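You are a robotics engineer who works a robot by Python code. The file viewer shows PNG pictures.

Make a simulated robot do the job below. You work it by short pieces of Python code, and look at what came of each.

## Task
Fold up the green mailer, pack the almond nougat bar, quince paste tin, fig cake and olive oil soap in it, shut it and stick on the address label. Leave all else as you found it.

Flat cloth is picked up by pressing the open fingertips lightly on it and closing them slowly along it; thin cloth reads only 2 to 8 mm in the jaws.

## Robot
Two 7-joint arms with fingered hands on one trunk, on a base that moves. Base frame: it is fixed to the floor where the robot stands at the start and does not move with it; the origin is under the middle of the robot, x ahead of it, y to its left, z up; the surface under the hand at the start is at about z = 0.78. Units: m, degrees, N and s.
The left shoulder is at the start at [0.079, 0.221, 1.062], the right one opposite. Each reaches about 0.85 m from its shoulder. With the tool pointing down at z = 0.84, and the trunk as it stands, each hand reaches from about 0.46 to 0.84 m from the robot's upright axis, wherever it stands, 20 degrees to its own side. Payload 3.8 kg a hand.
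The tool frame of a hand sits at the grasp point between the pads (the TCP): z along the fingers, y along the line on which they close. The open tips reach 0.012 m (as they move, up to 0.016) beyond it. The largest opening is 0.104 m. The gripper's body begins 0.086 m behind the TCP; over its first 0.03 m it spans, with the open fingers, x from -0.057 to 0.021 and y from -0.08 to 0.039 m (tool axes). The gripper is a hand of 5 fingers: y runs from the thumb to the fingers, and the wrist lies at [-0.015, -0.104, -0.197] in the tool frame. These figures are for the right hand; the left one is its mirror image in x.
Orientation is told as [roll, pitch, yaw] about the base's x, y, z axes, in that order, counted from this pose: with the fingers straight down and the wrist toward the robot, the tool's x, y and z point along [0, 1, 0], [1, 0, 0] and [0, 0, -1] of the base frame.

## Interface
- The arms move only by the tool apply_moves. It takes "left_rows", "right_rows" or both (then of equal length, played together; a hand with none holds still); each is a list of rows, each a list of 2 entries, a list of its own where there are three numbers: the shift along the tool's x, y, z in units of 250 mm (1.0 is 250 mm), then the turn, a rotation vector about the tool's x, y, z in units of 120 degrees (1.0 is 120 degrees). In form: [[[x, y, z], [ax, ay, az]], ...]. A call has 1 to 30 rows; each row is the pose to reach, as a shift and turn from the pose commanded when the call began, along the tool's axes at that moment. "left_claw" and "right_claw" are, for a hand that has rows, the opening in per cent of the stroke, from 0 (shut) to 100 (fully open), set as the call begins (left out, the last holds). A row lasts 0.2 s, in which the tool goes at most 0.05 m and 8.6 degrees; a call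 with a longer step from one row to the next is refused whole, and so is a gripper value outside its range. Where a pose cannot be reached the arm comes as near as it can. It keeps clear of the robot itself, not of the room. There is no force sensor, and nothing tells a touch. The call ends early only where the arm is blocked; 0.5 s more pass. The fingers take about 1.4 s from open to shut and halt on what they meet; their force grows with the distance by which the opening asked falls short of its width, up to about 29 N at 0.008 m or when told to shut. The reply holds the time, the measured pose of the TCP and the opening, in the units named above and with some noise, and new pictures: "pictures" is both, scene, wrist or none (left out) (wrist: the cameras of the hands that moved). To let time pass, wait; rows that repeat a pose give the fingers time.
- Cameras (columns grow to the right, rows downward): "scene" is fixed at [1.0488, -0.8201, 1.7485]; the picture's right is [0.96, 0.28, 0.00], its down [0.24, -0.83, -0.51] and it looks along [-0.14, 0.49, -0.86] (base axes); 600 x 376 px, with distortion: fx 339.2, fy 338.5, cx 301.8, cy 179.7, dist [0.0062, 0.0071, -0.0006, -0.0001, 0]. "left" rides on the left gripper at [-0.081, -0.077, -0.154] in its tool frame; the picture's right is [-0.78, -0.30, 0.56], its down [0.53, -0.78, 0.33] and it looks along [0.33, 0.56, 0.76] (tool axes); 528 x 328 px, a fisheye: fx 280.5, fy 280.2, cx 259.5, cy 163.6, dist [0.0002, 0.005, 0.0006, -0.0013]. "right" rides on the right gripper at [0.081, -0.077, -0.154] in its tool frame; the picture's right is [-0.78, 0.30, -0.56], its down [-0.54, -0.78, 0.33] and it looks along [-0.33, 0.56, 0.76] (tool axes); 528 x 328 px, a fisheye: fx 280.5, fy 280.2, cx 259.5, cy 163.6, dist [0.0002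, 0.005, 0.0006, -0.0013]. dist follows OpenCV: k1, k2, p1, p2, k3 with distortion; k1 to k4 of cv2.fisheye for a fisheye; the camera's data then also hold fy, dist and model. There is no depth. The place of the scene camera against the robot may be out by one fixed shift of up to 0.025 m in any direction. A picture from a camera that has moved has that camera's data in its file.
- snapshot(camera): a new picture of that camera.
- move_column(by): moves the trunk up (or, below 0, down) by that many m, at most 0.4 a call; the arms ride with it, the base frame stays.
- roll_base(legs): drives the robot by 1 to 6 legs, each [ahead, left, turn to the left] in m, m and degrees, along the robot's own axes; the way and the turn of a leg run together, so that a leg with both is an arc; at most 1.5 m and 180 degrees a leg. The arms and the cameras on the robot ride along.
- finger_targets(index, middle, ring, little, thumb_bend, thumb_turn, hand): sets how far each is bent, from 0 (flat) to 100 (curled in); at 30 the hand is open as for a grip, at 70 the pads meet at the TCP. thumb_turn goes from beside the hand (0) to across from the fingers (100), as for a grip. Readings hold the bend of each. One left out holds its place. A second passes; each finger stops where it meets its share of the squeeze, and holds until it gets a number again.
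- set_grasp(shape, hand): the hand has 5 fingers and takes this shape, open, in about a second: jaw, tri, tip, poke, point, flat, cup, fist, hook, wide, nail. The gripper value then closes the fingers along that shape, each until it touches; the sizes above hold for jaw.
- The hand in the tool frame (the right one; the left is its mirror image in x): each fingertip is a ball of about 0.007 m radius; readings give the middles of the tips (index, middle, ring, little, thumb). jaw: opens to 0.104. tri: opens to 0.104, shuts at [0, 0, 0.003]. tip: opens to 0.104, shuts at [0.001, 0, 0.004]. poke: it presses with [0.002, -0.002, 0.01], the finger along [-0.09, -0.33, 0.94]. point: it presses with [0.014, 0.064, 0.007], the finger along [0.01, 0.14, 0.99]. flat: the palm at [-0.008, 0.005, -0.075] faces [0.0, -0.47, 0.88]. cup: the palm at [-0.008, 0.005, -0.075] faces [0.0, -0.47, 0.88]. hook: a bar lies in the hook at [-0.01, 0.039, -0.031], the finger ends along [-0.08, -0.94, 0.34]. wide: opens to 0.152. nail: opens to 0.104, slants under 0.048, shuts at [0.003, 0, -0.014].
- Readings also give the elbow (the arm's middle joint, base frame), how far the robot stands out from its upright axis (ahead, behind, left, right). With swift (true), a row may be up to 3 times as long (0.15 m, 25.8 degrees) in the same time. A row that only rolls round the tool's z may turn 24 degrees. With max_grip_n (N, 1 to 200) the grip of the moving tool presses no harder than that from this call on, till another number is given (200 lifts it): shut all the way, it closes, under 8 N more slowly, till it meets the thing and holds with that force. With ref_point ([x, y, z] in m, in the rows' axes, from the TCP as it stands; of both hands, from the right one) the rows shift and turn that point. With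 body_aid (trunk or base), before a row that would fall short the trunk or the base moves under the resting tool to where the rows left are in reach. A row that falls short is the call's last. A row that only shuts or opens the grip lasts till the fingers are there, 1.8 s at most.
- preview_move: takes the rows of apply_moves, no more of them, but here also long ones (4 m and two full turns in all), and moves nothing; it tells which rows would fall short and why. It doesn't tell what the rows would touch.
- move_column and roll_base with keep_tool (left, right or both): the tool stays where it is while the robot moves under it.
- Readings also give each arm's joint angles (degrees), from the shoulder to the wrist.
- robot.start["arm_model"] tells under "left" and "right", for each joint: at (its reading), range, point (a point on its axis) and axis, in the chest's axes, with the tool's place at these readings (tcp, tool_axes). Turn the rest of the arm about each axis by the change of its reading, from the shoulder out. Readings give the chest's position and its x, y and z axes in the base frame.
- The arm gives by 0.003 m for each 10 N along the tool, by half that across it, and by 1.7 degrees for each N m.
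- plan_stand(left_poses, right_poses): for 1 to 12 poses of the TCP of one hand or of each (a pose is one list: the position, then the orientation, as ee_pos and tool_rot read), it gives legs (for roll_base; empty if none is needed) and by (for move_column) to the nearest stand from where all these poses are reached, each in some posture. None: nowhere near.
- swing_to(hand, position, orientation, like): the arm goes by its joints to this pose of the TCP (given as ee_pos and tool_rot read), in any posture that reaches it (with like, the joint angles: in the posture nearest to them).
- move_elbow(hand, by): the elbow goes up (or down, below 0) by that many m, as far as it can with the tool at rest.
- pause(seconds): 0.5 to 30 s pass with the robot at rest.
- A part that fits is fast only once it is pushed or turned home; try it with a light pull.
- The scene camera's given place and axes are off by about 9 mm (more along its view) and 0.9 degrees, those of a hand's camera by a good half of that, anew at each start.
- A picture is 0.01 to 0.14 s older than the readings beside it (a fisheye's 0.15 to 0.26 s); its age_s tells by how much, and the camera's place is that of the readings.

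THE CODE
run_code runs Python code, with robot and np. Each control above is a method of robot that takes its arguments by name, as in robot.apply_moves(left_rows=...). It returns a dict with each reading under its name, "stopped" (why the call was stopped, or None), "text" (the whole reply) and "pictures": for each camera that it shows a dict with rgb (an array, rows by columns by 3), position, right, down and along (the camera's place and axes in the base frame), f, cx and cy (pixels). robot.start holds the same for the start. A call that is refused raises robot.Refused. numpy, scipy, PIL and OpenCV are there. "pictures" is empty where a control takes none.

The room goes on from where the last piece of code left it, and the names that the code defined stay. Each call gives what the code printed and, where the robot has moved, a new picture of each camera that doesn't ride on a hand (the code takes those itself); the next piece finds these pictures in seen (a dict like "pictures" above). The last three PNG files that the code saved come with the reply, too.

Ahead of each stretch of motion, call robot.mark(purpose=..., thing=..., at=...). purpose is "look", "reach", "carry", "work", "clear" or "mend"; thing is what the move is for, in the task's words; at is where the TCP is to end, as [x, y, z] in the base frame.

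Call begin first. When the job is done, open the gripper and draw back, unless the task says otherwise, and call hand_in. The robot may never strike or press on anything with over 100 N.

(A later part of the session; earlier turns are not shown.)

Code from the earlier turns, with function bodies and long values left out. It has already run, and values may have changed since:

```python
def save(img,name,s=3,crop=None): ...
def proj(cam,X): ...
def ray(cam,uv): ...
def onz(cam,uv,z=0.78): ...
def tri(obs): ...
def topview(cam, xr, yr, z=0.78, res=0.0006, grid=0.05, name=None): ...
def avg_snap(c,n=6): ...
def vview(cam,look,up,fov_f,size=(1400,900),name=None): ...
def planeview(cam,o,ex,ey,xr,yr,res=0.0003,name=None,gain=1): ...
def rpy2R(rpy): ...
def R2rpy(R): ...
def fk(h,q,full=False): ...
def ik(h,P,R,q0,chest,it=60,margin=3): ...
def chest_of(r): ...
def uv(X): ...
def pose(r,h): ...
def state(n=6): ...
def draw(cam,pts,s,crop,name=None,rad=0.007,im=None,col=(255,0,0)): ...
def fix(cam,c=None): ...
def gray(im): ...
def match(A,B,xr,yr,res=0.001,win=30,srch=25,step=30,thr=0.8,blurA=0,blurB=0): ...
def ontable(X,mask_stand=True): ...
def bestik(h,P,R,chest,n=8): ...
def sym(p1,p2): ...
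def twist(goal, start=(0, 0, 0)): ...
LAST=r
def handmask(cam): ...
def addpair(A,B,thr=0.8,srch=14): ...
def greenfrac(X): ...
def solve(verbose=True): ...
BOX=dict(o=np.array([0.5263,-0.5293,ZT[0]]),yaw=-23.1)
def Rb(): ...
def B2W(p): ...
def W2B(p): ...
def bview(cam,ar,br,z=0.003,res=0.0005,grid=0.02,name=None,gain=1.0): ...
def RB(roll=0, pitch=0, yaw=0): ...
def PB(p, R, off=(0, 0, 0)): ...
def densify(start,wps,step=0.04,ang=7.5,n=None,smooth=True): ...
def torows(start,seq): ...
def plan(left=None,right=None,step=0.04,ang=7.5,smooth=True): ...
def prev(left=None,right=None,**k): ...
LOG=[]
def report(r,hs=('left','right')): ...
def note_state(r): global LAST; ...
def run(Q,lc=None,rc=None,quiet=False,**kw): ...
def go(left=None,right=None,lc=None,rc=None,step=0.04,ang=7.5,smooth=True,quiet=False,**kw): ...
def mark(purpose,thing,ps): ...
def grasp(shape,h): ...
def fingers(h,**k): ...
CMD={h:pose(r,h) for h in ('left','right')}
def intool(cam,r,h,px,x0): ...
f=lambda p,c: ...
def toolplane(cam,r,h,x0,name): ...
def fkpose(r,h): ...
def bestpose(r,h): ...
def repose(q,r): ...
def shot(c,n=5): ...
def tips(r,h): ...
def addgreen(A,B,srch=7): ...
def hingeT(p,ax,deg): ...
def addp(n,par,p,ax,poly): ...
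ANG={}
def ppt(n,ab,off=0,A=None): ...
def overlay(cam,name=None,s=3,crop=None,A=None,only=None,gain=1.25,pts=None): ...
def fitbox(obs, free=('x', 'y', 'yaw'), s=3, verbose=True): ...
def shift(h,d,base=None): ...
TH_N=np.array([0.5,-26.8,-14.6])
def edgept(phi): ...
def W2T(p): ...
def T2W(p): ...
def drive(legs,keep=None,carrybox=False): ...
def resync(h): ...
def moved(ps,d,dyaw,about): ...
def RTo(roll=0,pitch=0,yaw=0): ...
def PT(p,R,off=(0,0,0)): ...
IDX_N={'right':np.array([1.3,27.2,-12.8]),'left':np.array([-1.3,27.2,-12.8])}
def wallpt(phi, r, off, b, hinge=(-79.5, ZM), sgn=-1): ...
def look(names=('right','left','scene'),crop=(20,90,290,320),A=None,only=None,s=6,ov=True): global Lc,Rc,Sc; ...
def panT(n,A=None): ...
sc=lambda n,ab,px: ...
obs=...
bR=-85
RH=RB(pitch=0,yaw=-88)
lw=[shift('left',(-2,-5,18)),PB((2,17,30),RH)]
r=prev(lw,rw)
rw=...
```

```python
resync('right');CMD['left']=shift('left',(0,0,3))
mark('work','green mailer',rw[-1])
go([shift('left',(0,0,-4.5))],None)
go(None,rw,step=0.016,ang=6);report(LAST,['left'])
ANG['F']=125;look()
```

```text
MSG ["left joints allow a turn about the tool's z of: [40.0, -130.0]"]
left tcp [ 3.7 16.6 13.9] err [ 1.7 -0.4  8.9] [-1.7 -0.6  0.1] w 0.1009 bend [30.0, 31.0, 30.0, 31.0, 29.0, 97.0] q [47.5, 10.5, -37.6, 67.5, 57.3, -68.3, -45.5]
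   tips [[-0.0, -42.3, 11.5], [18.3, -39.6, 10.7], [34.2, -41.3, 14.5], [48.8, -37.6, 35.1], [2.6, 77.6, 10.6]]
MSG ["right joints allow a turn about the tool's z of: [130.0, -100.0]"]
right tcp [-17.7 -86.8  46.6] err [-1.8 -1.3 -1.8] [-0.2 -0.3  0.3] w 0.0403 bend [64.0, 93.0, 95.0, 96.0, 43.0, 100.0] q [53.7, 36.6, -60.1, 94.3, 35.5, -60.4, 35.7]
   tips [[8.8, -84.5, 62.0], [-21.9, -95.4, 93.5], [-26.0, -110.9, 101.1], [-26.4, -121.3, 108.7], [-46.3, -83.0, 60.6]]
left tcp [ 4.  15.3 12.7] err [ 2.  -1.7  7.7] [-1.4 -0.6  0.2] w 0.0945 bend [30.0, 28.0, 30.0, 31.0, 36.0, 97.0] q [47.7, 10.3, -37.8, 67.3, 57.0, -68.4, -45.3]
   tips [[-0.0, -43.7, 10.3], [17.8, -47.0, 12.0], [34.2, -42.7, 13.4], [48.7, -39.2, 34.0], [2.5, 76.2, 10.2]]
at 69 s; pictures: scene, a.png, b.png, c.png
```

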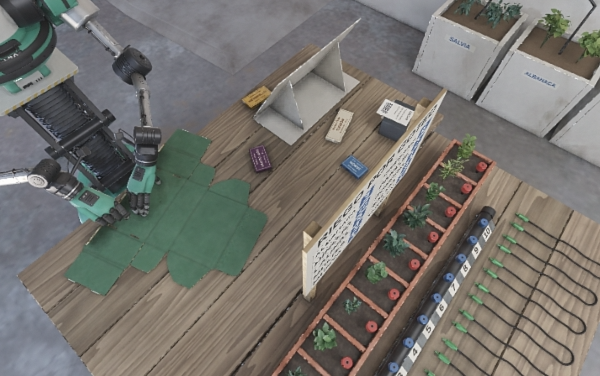

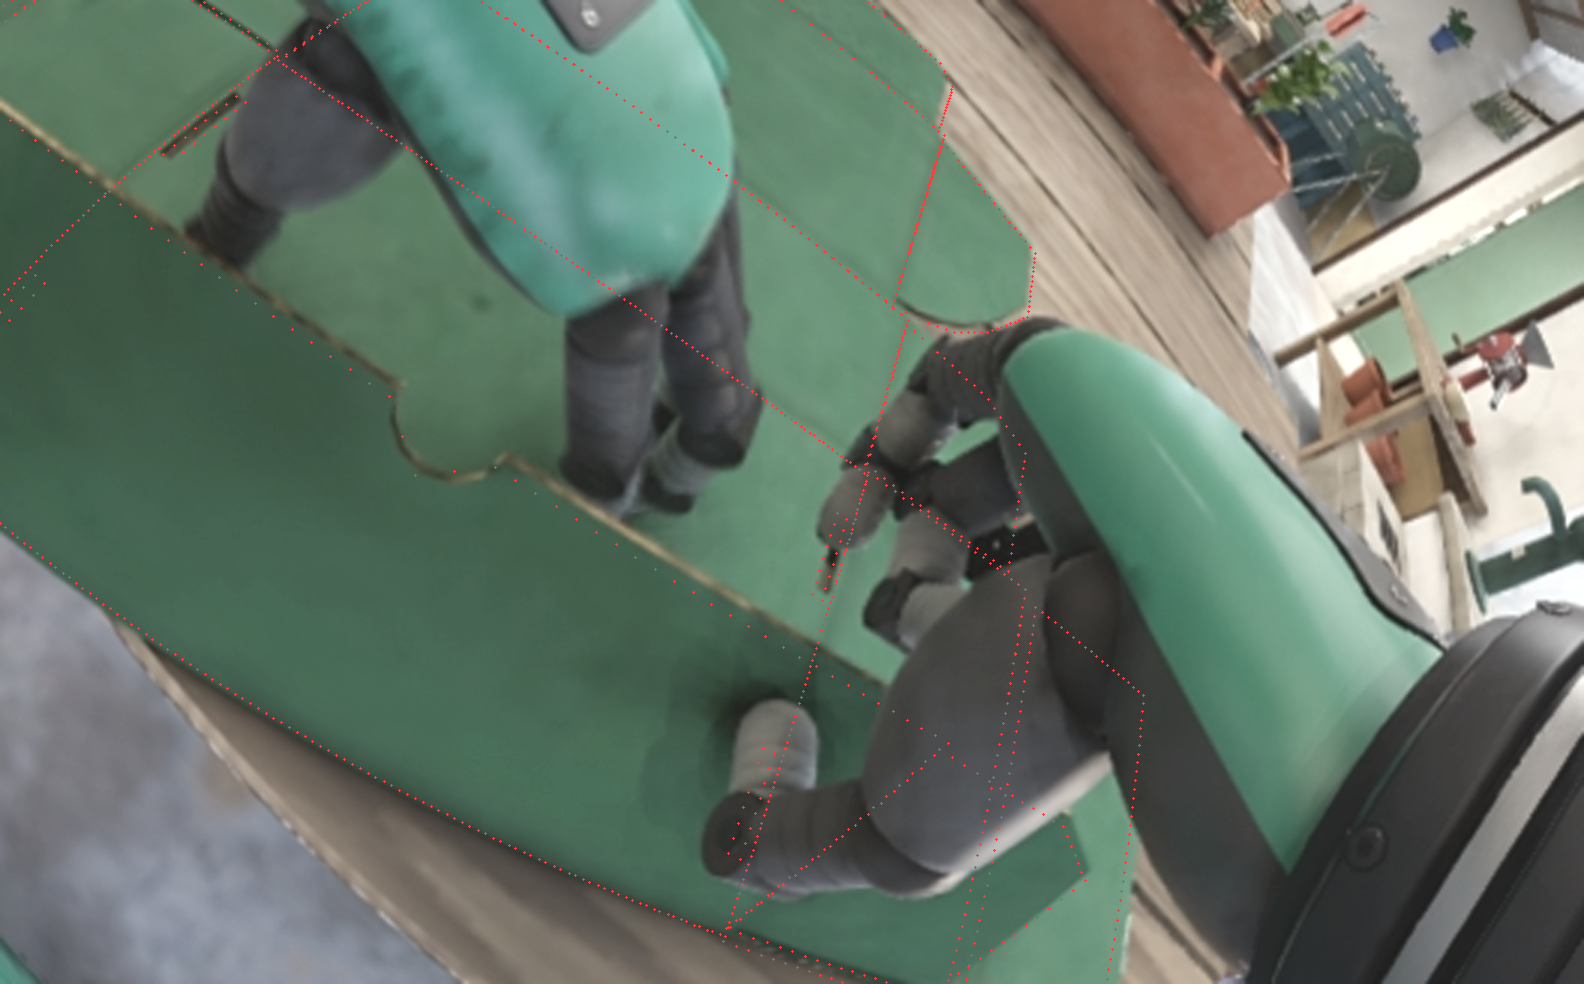

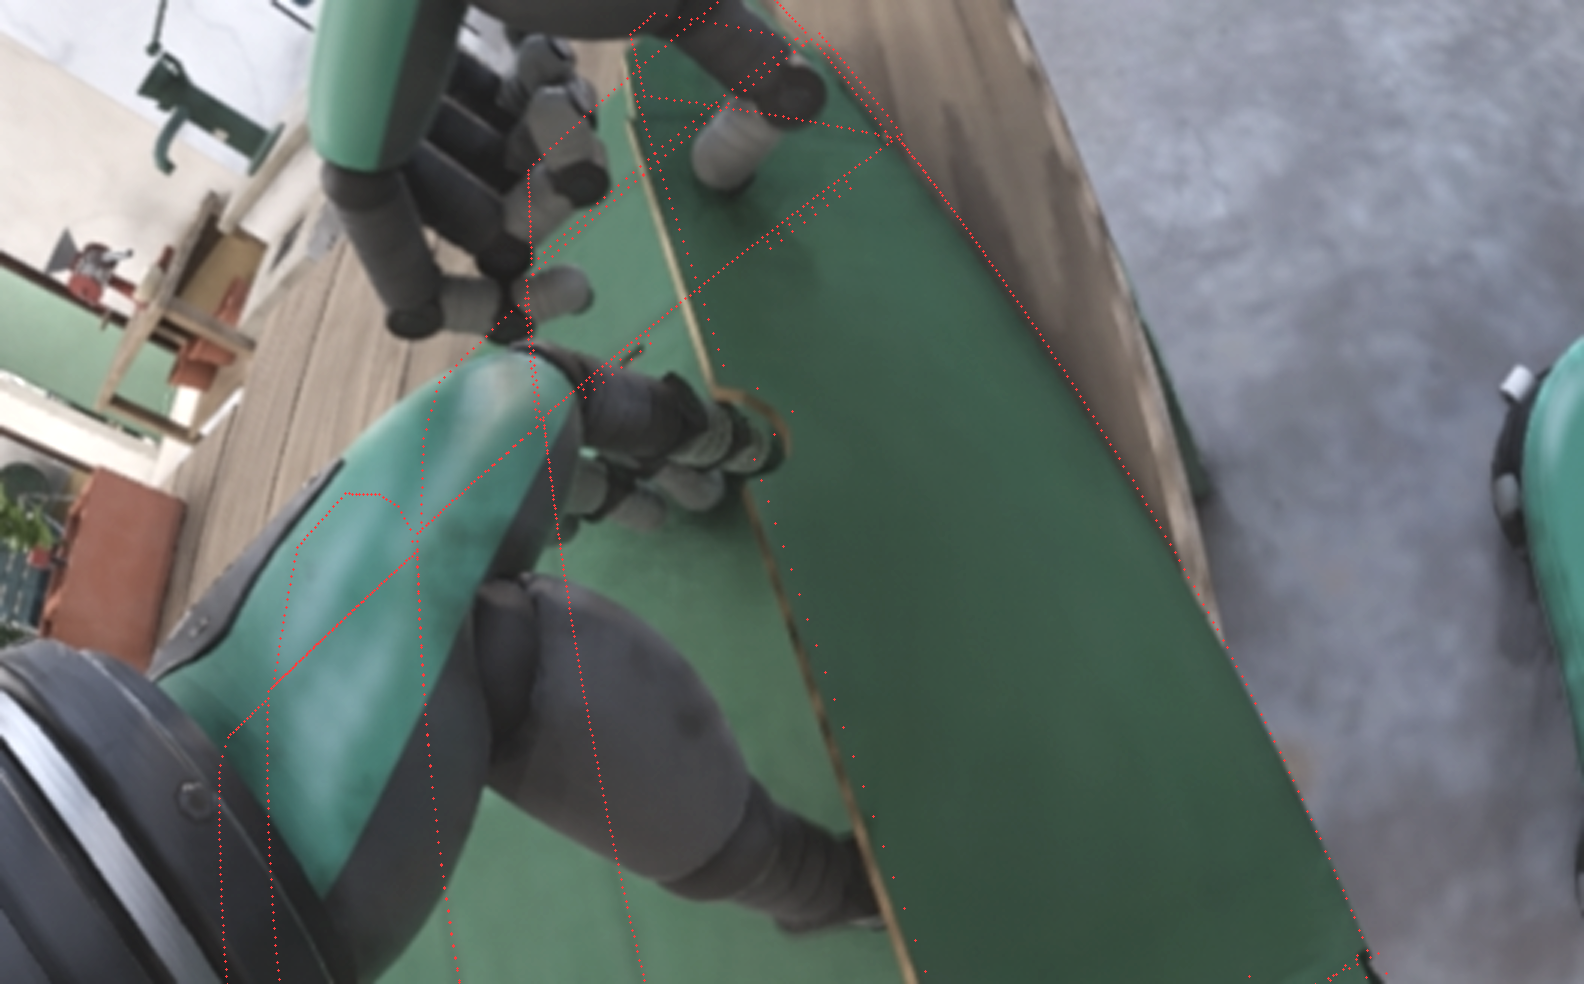

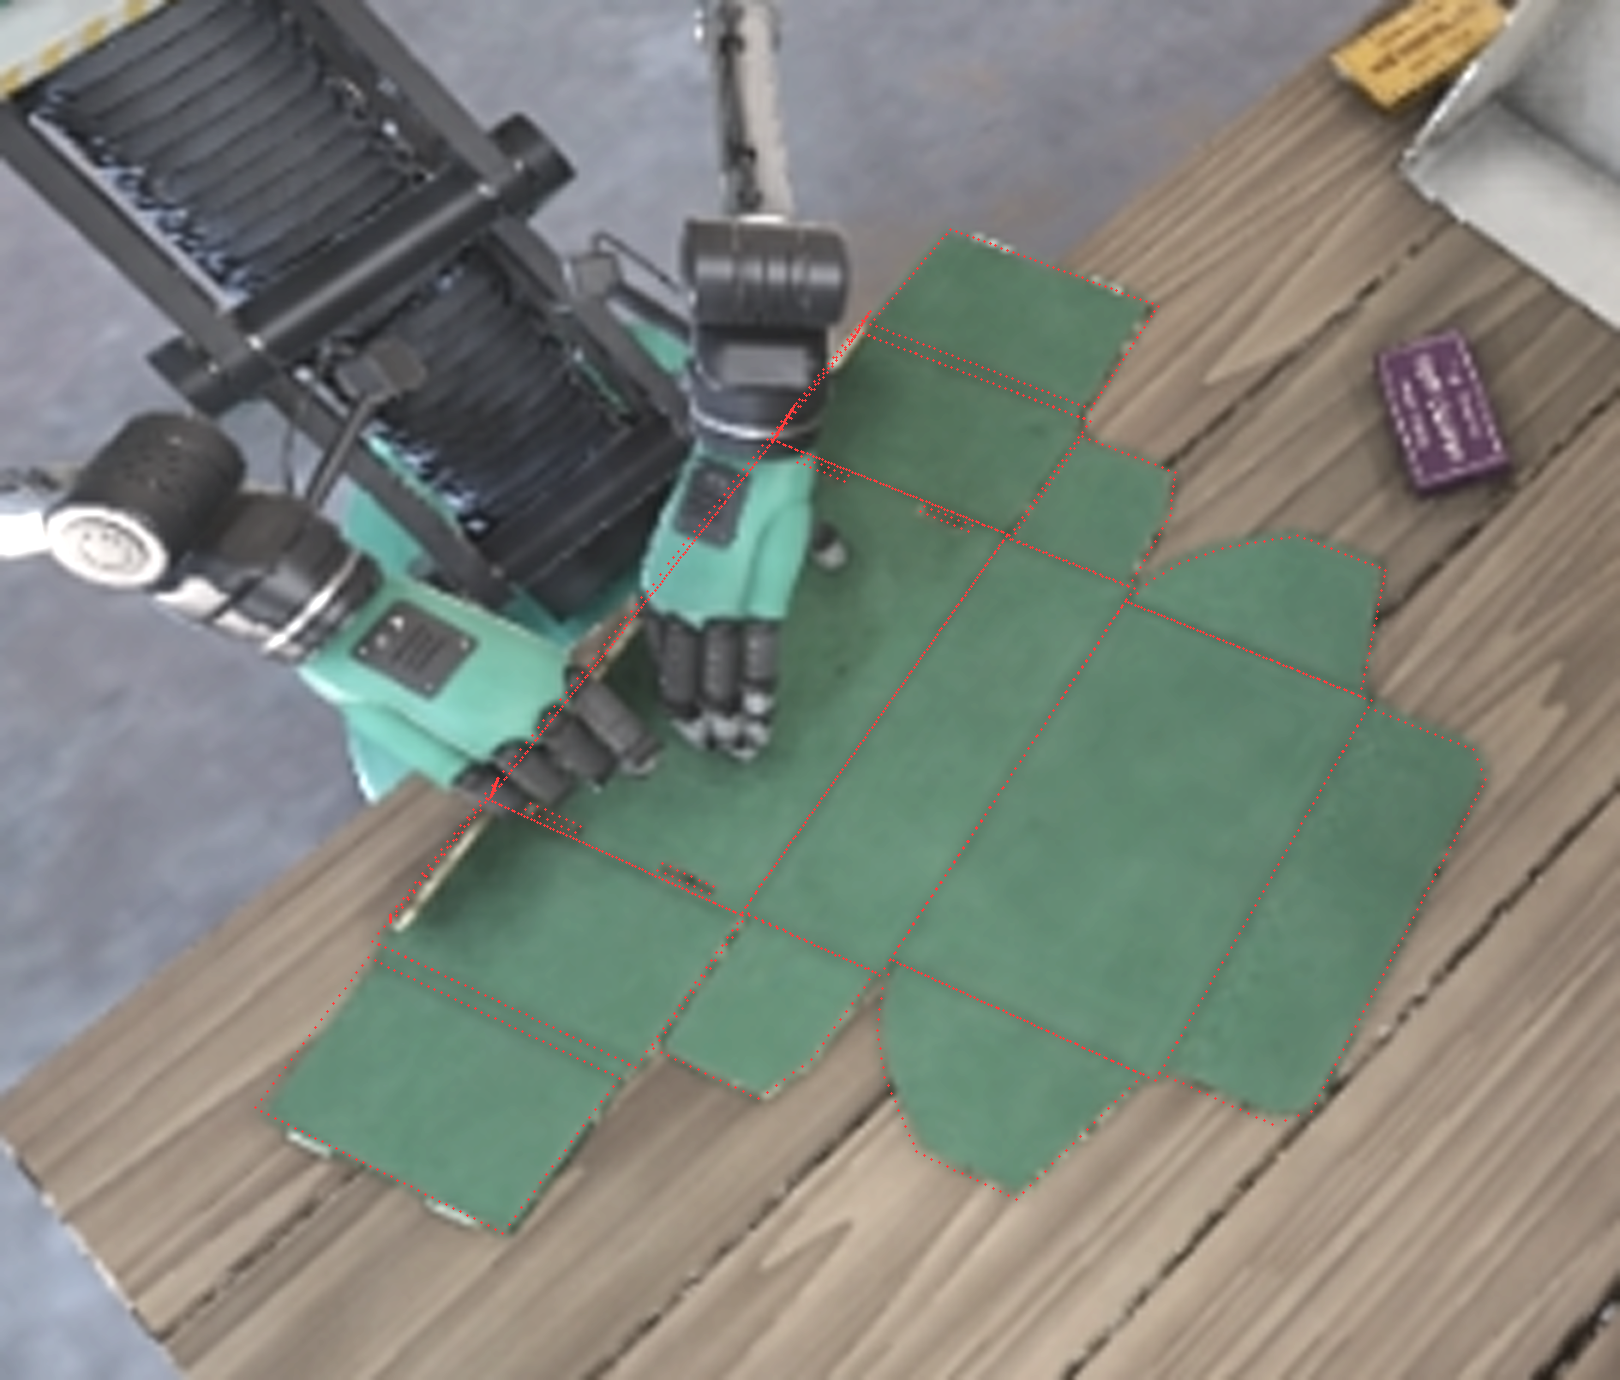

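```python
fitbox([(Rc,'F',(-163,11),(400,382)),(Rc,'F',(-163,-11),(510,457)),(Lc,'F',(-163,-11),(715,390)),(Lc,'F',(-163,11),(748,487))],free=('F',))
rw=[PB(wallpt(p,70,8.5,bR),RB(pitch=pt,yaw=0),TH_N) for p,pt in ((112,-3),(95,-5),(76,-7))]
mark('work','green mailer',rw[-1])
go(None,rw,step=0.018,ang=6)
ANG['F']=90;look()
```

```text
{'F': 129.5} res px [0.2, 1.1, -2.8, -1.4, 0.1, 0.4, -1.2, -0.6]
MSG ["right joints allow a turn about the tool's z of: [110.0, -200.0]"]
right tcp [-75.  -87.3  54.1] err [ 1.3 -1.8 -2.3] [-0.4 -0.1  0.1] w 0.0402 bend [64.0, 93.0, 95.0, 96.0, 44.0, 100.0] q [45.2, 47.4, -58.0, 111.6, 27.5, -58.9, 44.2]
   tips [[-49.7, -85.0, 72.1], [-83.2, -94.9, 100.2], [-87.9, -111.1, 108.0], [-89.0, -121.6, 115.6], [-102.9, -83.7, 65.7]]
at 79 s; pictures: scene, a.png, b.png, c.png
```

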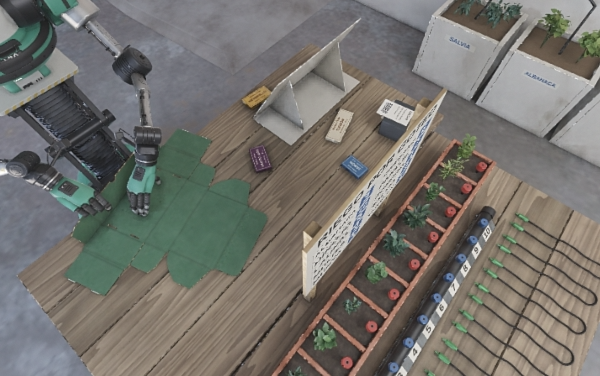

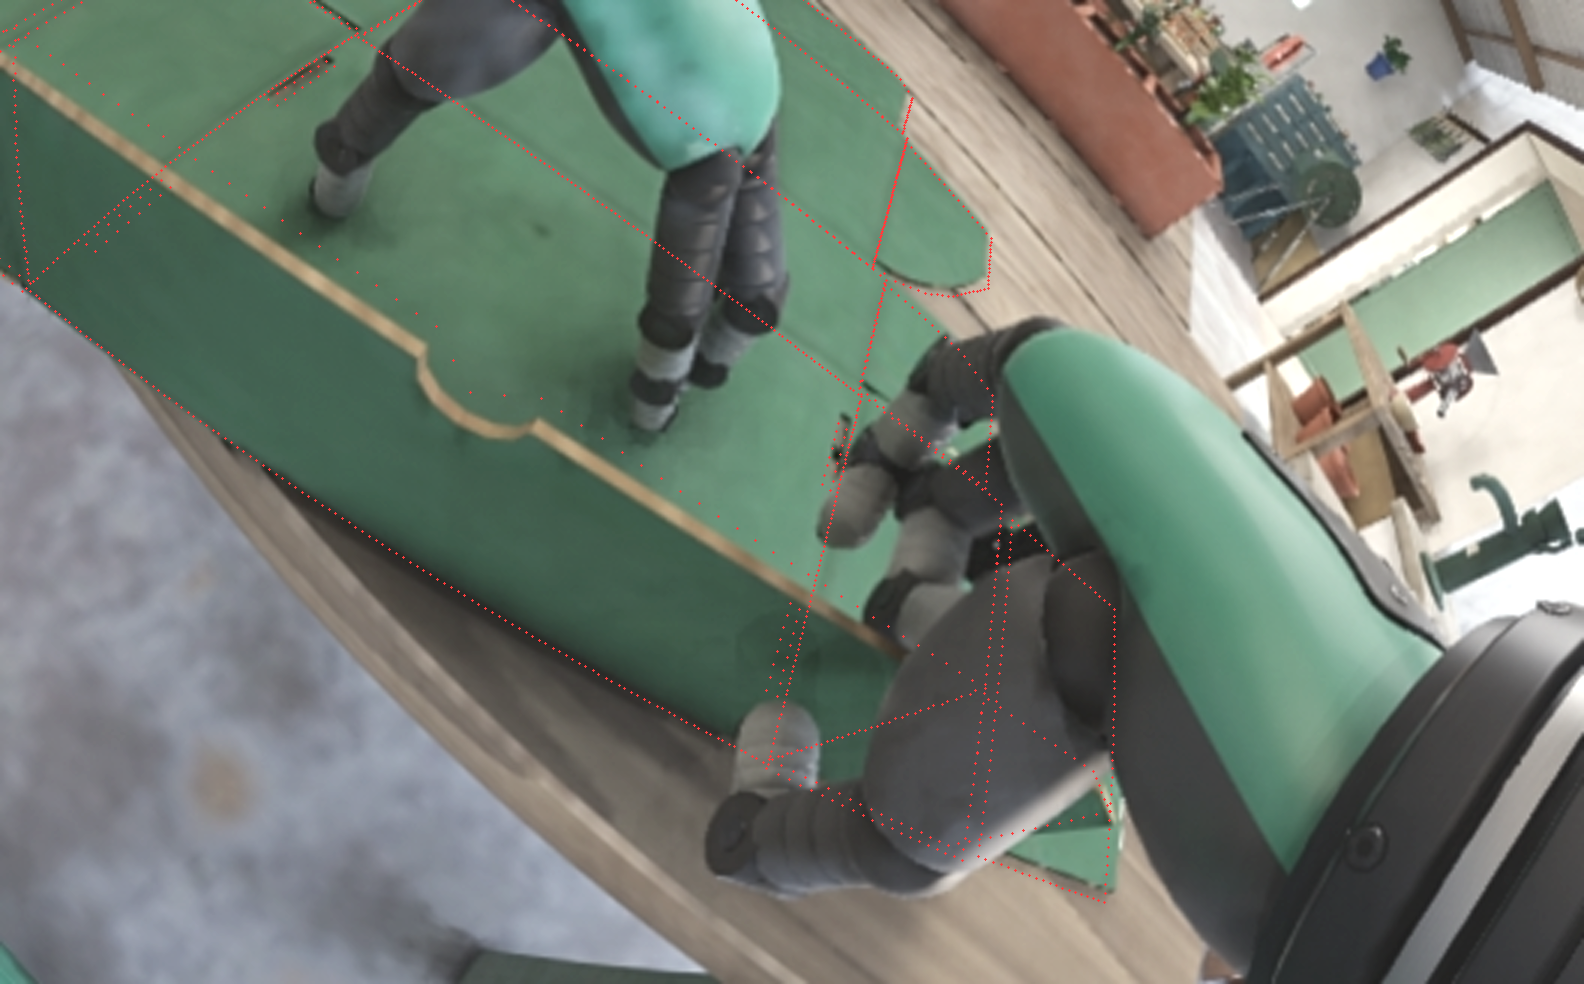

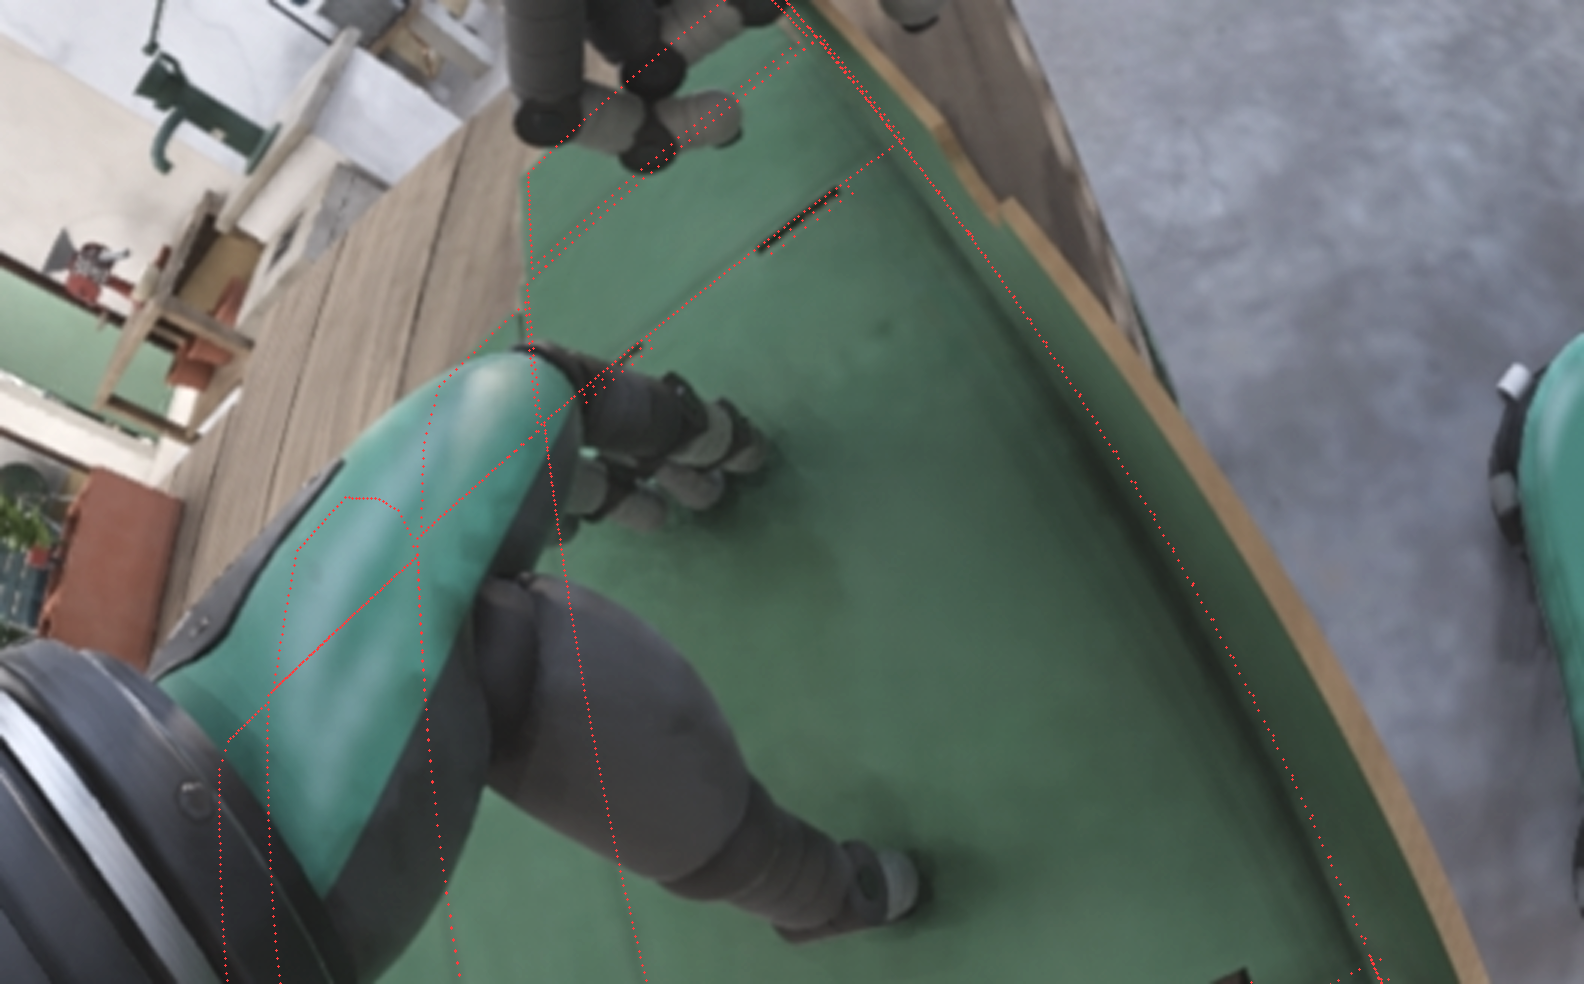

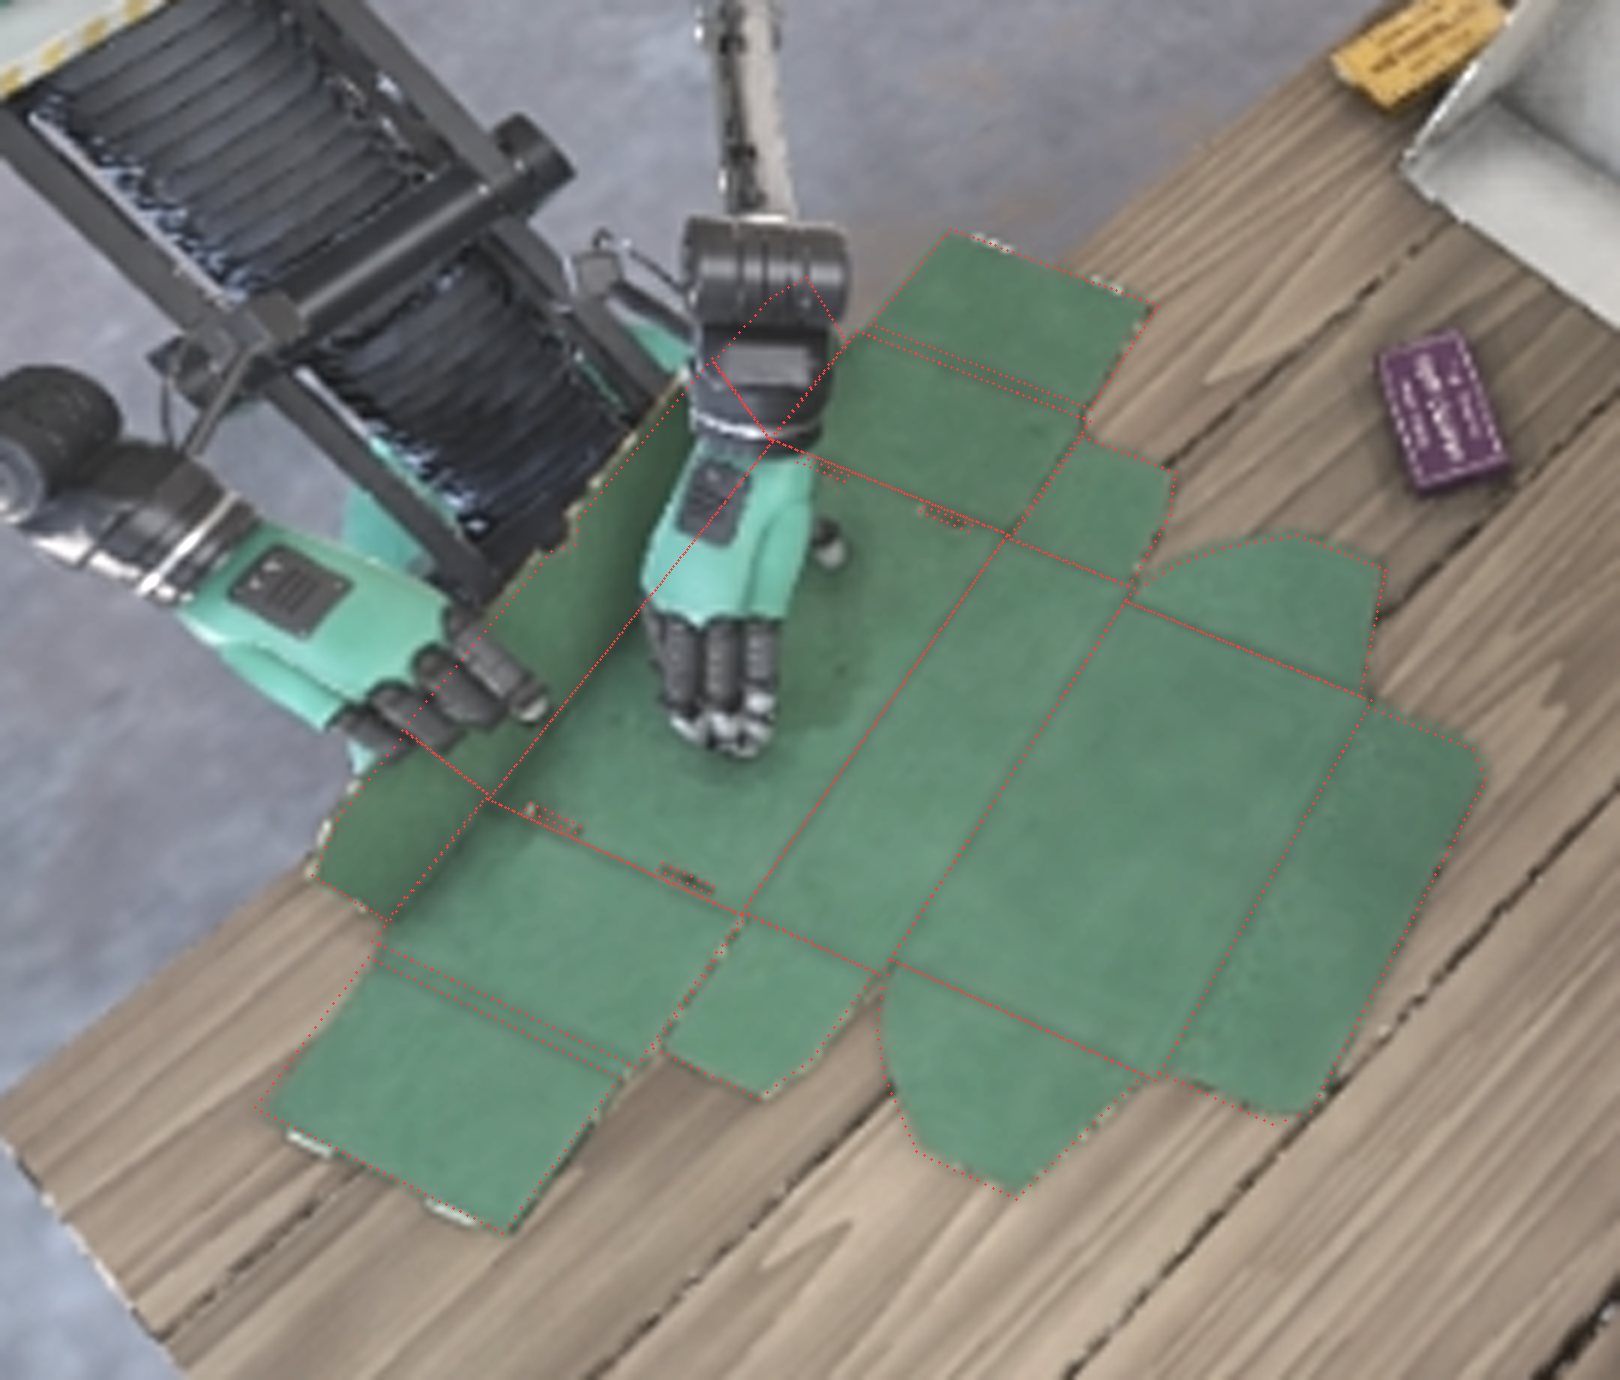

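```python
fitbox([(Rc,'F',(-163,11),(420,348)),(Rc,'F',(-163,-11),(540,426)),(Lc,'F',(-163,-11),(938,122)),(Lc,'F',(-163,11),(1008,207)),sc('eFR',(-146,-196),(306,872))],free=('F',))
print([round(l['time_s'],1) for l in LOG[-8:]]);print(LAST['text'])
```

```text
{'F': 86.0} res px [-0.7, 0.3, -4.6, -1.3, 1.1, 3.0, 0.0, 1.6, -0.2, -0.0]
[52.7, 54.7, 56.3, 57.2, 58.1, 58.8, 60.9, 71.1]
time_s: 71.1
left_ee_pos: [0.4174, -0.4679, 0.7929]
left_tool_rot: [0.3, -1.4, -94.3]
left_grip_width: 0.0916
left_shape: jaw
left_bend: [30.0, 30.0, 30.0, 31.0, 38.0, 97.0]
left_fingertips: [[-0.0066, 0.059, 0.0038], [0.0118, 0.0585, 0.0037], [0.0277, 0.0594, 0.001], [0.0425, 0.0569, -0.0195], [0.0005, -0.0569, 0.0002]]
left_joint angles: [47.9, 10.1, -37.8, 67.2, 57.1, -68.5, -45.4]
left_elbow: [0.2281, -0.1095, 0.975]
right_ee_pos: [0.3292, -0.5585, 0.8326]
right_tool_rot: [-0.4, -7.1, -6.2]
right_grip_width: 0.0402
right_shape: nail
right_bend: [64.0, 93.0, 95.0, 96.0, 44.0, 100.0]
right_fingertips: [[0.0008, 0.0264, -0.0145], [-0.0092, -0.0034, -0.0464], [-0.0255, -0.0072, -0.0546], [-0.036, -0.0074, -0.0622], [0.0023, -0.0272, -0.0147]]
right_joint angles: [45.2, 47.4, -58.0, 111.6, 27.5, -58.9, 44.2]
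right_elbow: [-0.0944, -0.7024, 1.017]
right joints allow a turn about the tool's z of: [110.0, -200.0]
trunk travel left (down, up): [-0.251, 0.206]
robot x, y, heading: [-0.1011, -0.2443, -23.2]
stands out: [0.634, 0.391, 0.338, 0.496]
chest position: [-0.1003, -0.2428, 1.1783]
chest axes: [[0.914, -0.3904, -0.1102], [0.3928, 0.9196, 0.0], [0.1014, -0.0433, 0.9939]]
at 79 s; pictures: none, as the robot has not moved
```

```python
rw=[PB(wallpt(p,70,8.5,bR),RB(pitch=pt,yaw=0),TH_N) for p,pt in ((95,-5),(112,-3),(124,-2),(132,-1.7))]
mark('work','green mailer',rw[-1])
go(None,rw,step=0.018,ang=6)
Lc=shot('left',3);ANG['F']=133;overlay(Lc,'a.png',only=['F'])
rw=[PB(wallpt(p,70,8.5,bR),RB(pitch=pt,yaw=0),TH_N) for p,pt in ((115,-3),(98,-5),(84,-7))]+[PB((-103,bR-8,100),RB(pitch=-8,yaw=0),TH_N),PB((-100,-170,125),RB(pitch=-10,yaw=5),TH_N)]
mark('clear','green mailer',rw[-1])
go(None,rw,step=0.025,ang=6)
ANG['F']=90;look(['left','scene'])
```

```text
MSG ["right joints allow a turn about the tool's z of: [120.0, -100.0]"]
right tcp [ -9.  -88.9  43.1] err [ 2.7 -3.4 -2.6] [-0.3 -0.1  0.1] w 0.0402 bend [64.0, 93.0, 95.0, 96.0, 42.0, 100.0] q [54.6, 35.3, -60.5, 91.5, 35.8, -59.7, 34.9]
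   tips [[17.0, -87.6, 58.8], [-14.5, -97.3, 90.5], [-19.1, -113.4, 98.9], [-18.9, -124.0, 104.6], [-38.2, -86.4, 57.0]]
MSG ["right joints allow a turn about the tool's z of: [150.0, -180.0]"]
right tcp [ -67.7 -168.7  113.3] err [ 3.4 -0.7 -2. ] [ 0.1 -0.3  0.1] w 0.0406 bend [64.0, 93.0, 95.0, 96.0, 43.0, 100.0] q [50.3, 60.3, -54.0, 110.0, 48.3, -48.0, 27.9]
   tips [[-44.9, -166.7, 131.8], [-79.8, -179.8, 158.4], [-84.1, -196.4, 165.9], [-83.9, -207.1, 171.5], [-98.5, -170.9, 122.8]]
at 89 s; pictures: scene, a.png, b.png, c.png
```

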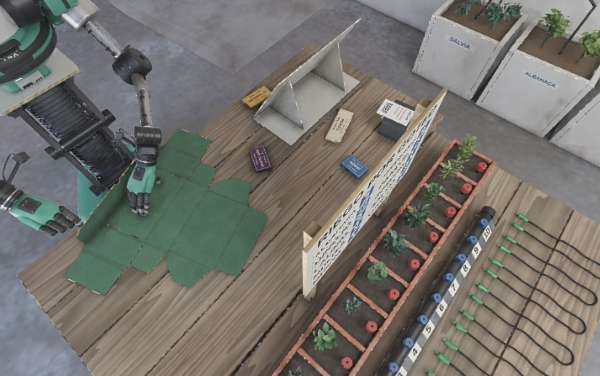

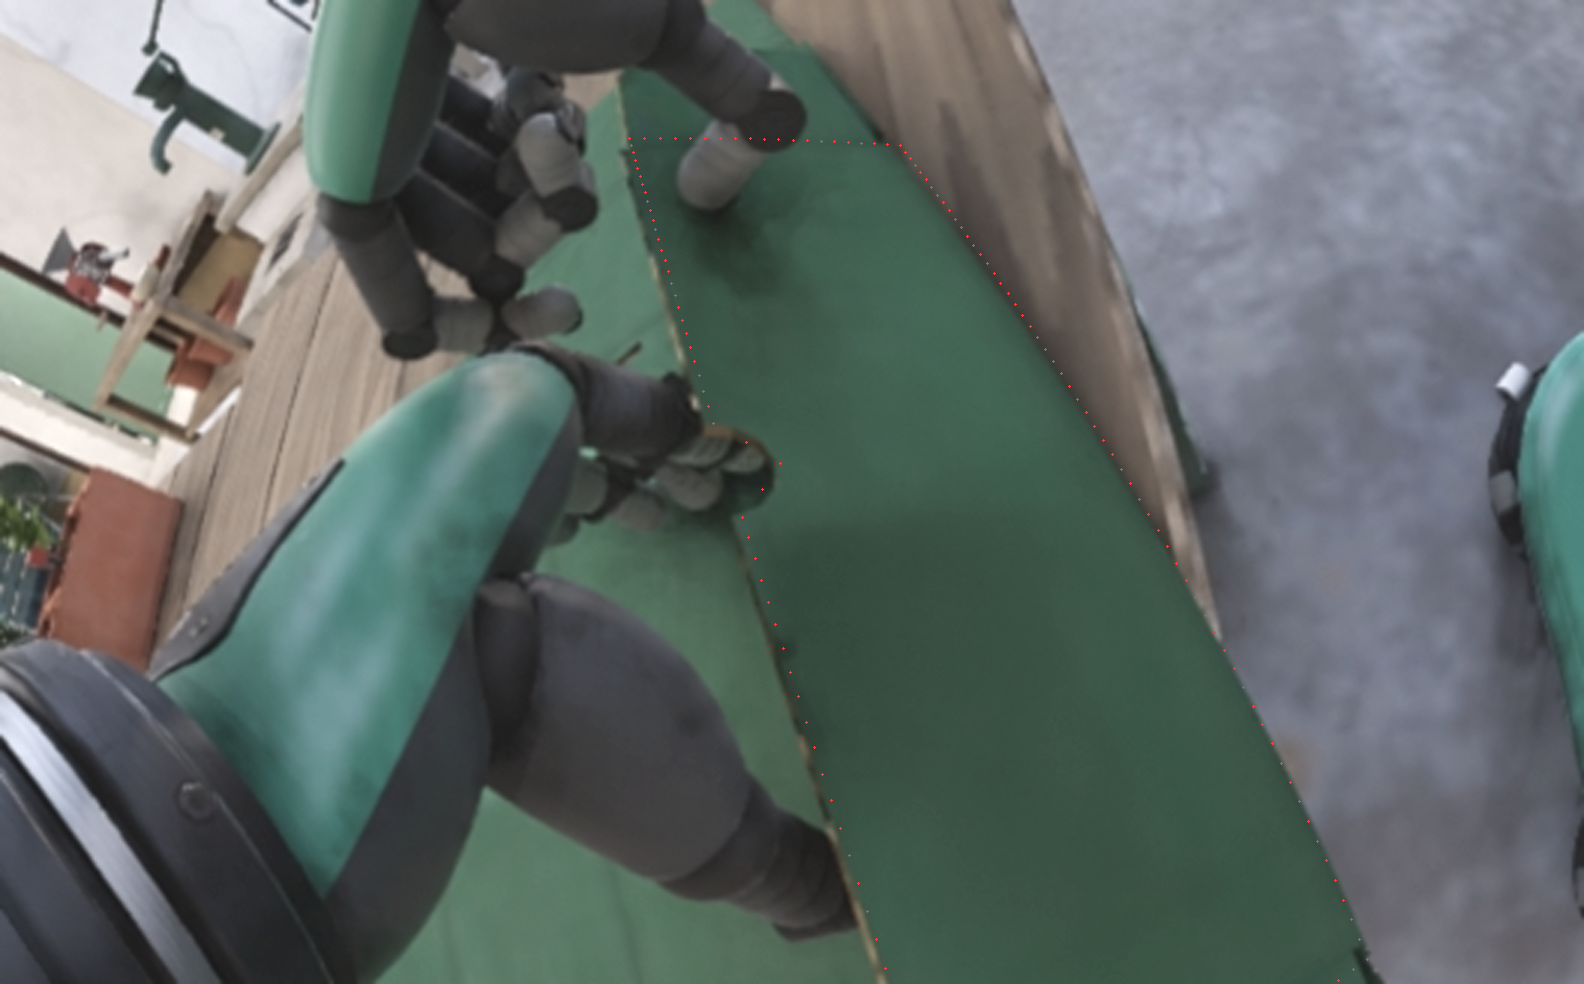

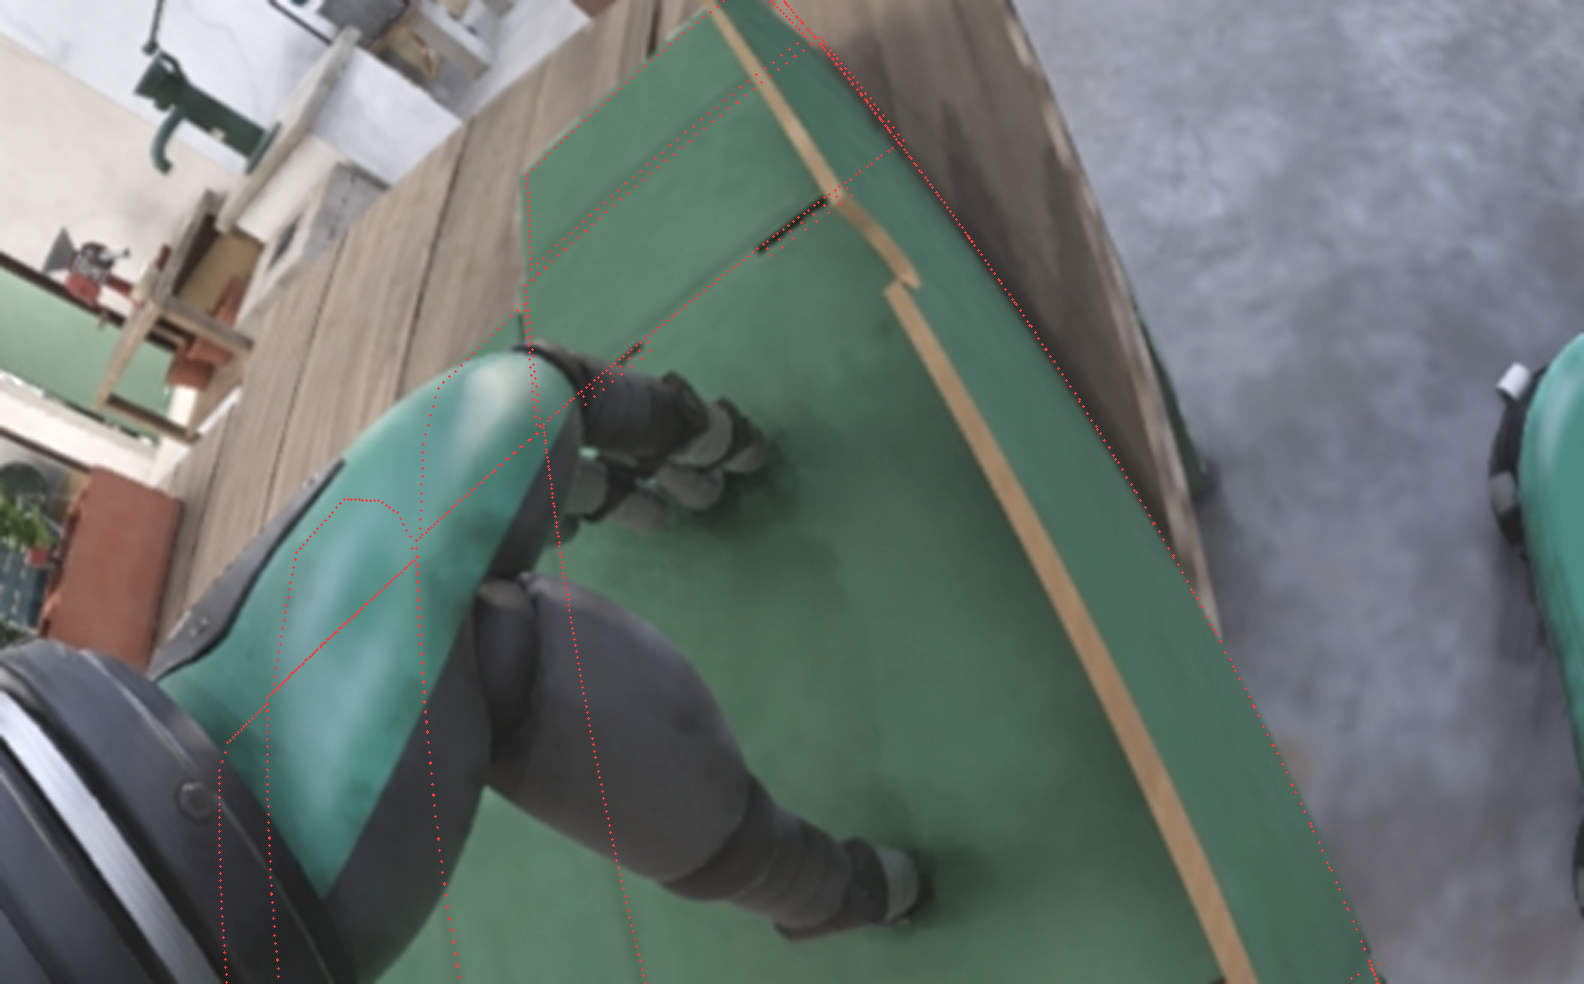

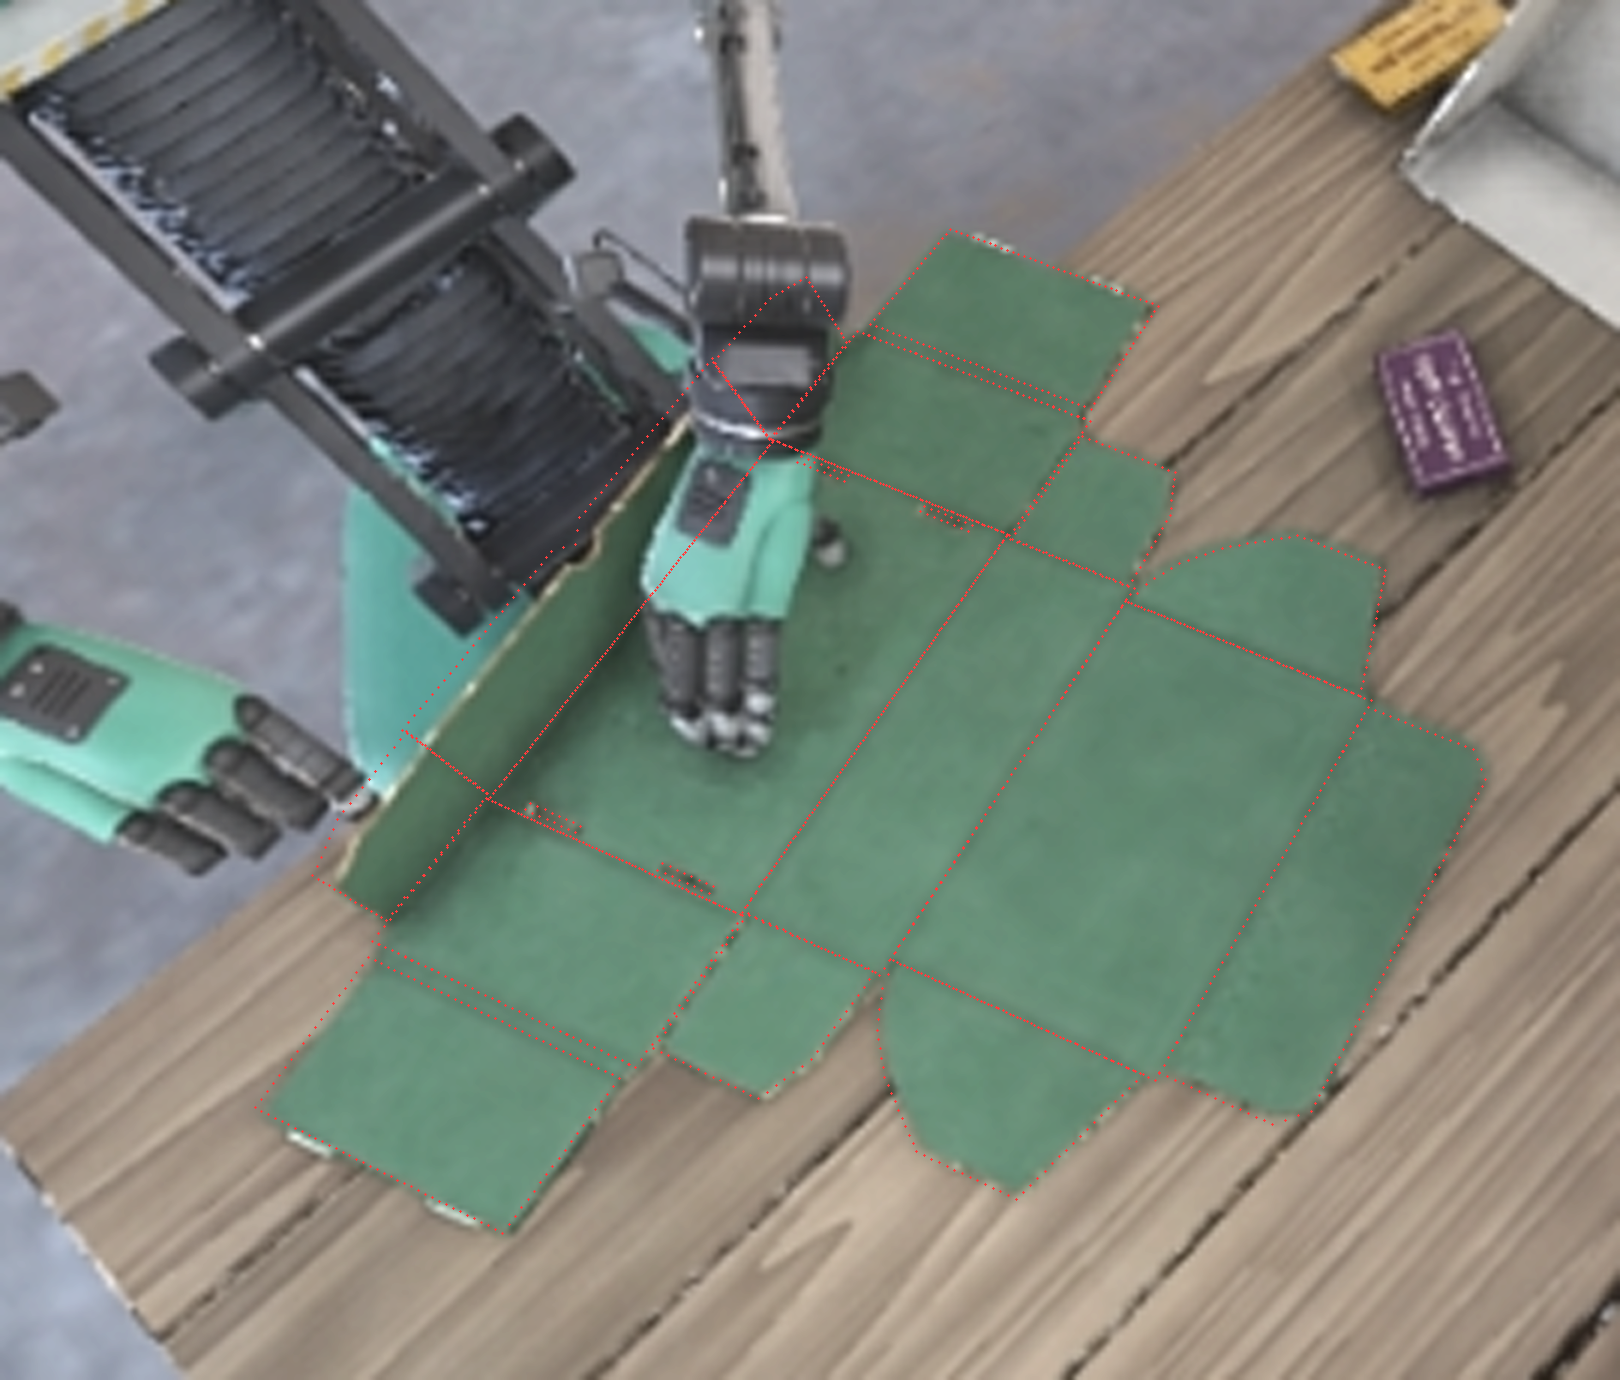

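```python
fitbox([(Lc,'F',(-163,-11),(838,195)),(Lc,'F',(-163,11),(895,288)),sc('eFR',(-146,-196),(335,888))],free=('F',))
resync('right')
IN=IDX_N['right']
rw=[PB((-42,-100,118),RB(pitch=-6),IN),PB((-42,bR-4,95),RB(pitch=-6),IN),PB(wallpt(101,73,-12,bR-4),RB(pitch=-6),IN)]+[PB(wallpt(p,73,-8.3,bR-4),RB(pitch=-6-(101-p)*0.2),IN) for p in (90,78,66,55)]
r=prev(None,rw)
if 'every row is in reach' in r['text']:
    mark('mend','green mailer',rw[-1])
    go(None,rw,step=0.02)
    Lc=shot('left',3);ANG['F']=55;overlay(Lc,'a.png',only=['F','base'])
```

```text
{'F': 98.7} res px [2.5, 4.3, 1.0, 3.2, -0.8, -0.7]
5 rows: every row is in reach
right fingertips at the last pose, as now bent (base frame): [[0.287, -0.556, 0.846], [0.248, -0.561, 0.87], [0.24, -0.577, 0.877], [0.237, -0.587, 0.882], [0.234, -0.55, 0.833]]
MSG ["right joints allow a turn about the tool's z of: [110.0, -40.0]"]
right tcp [-140.9  -91.2   47.4] err [-3.4 -0.9  0.5] [-0.4 -0.1 -0.2] w 0.0413 bend [63.0, 93.0, 95.0, 96.0, 43.0, 100.0] q [32.8, 61.0, -57.9, 126.3, 9.3, -50.4, 59.6]
   tips [[-117.5, -91.0, 67.6], [-157.0, -100.9, 91.9], [-163.5, -117.0, 99.1], [-164.8, -127.6, 104.6], [-171.7, -90.6, 54.8]]
at 95 s; pictures: scene, a.png
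```

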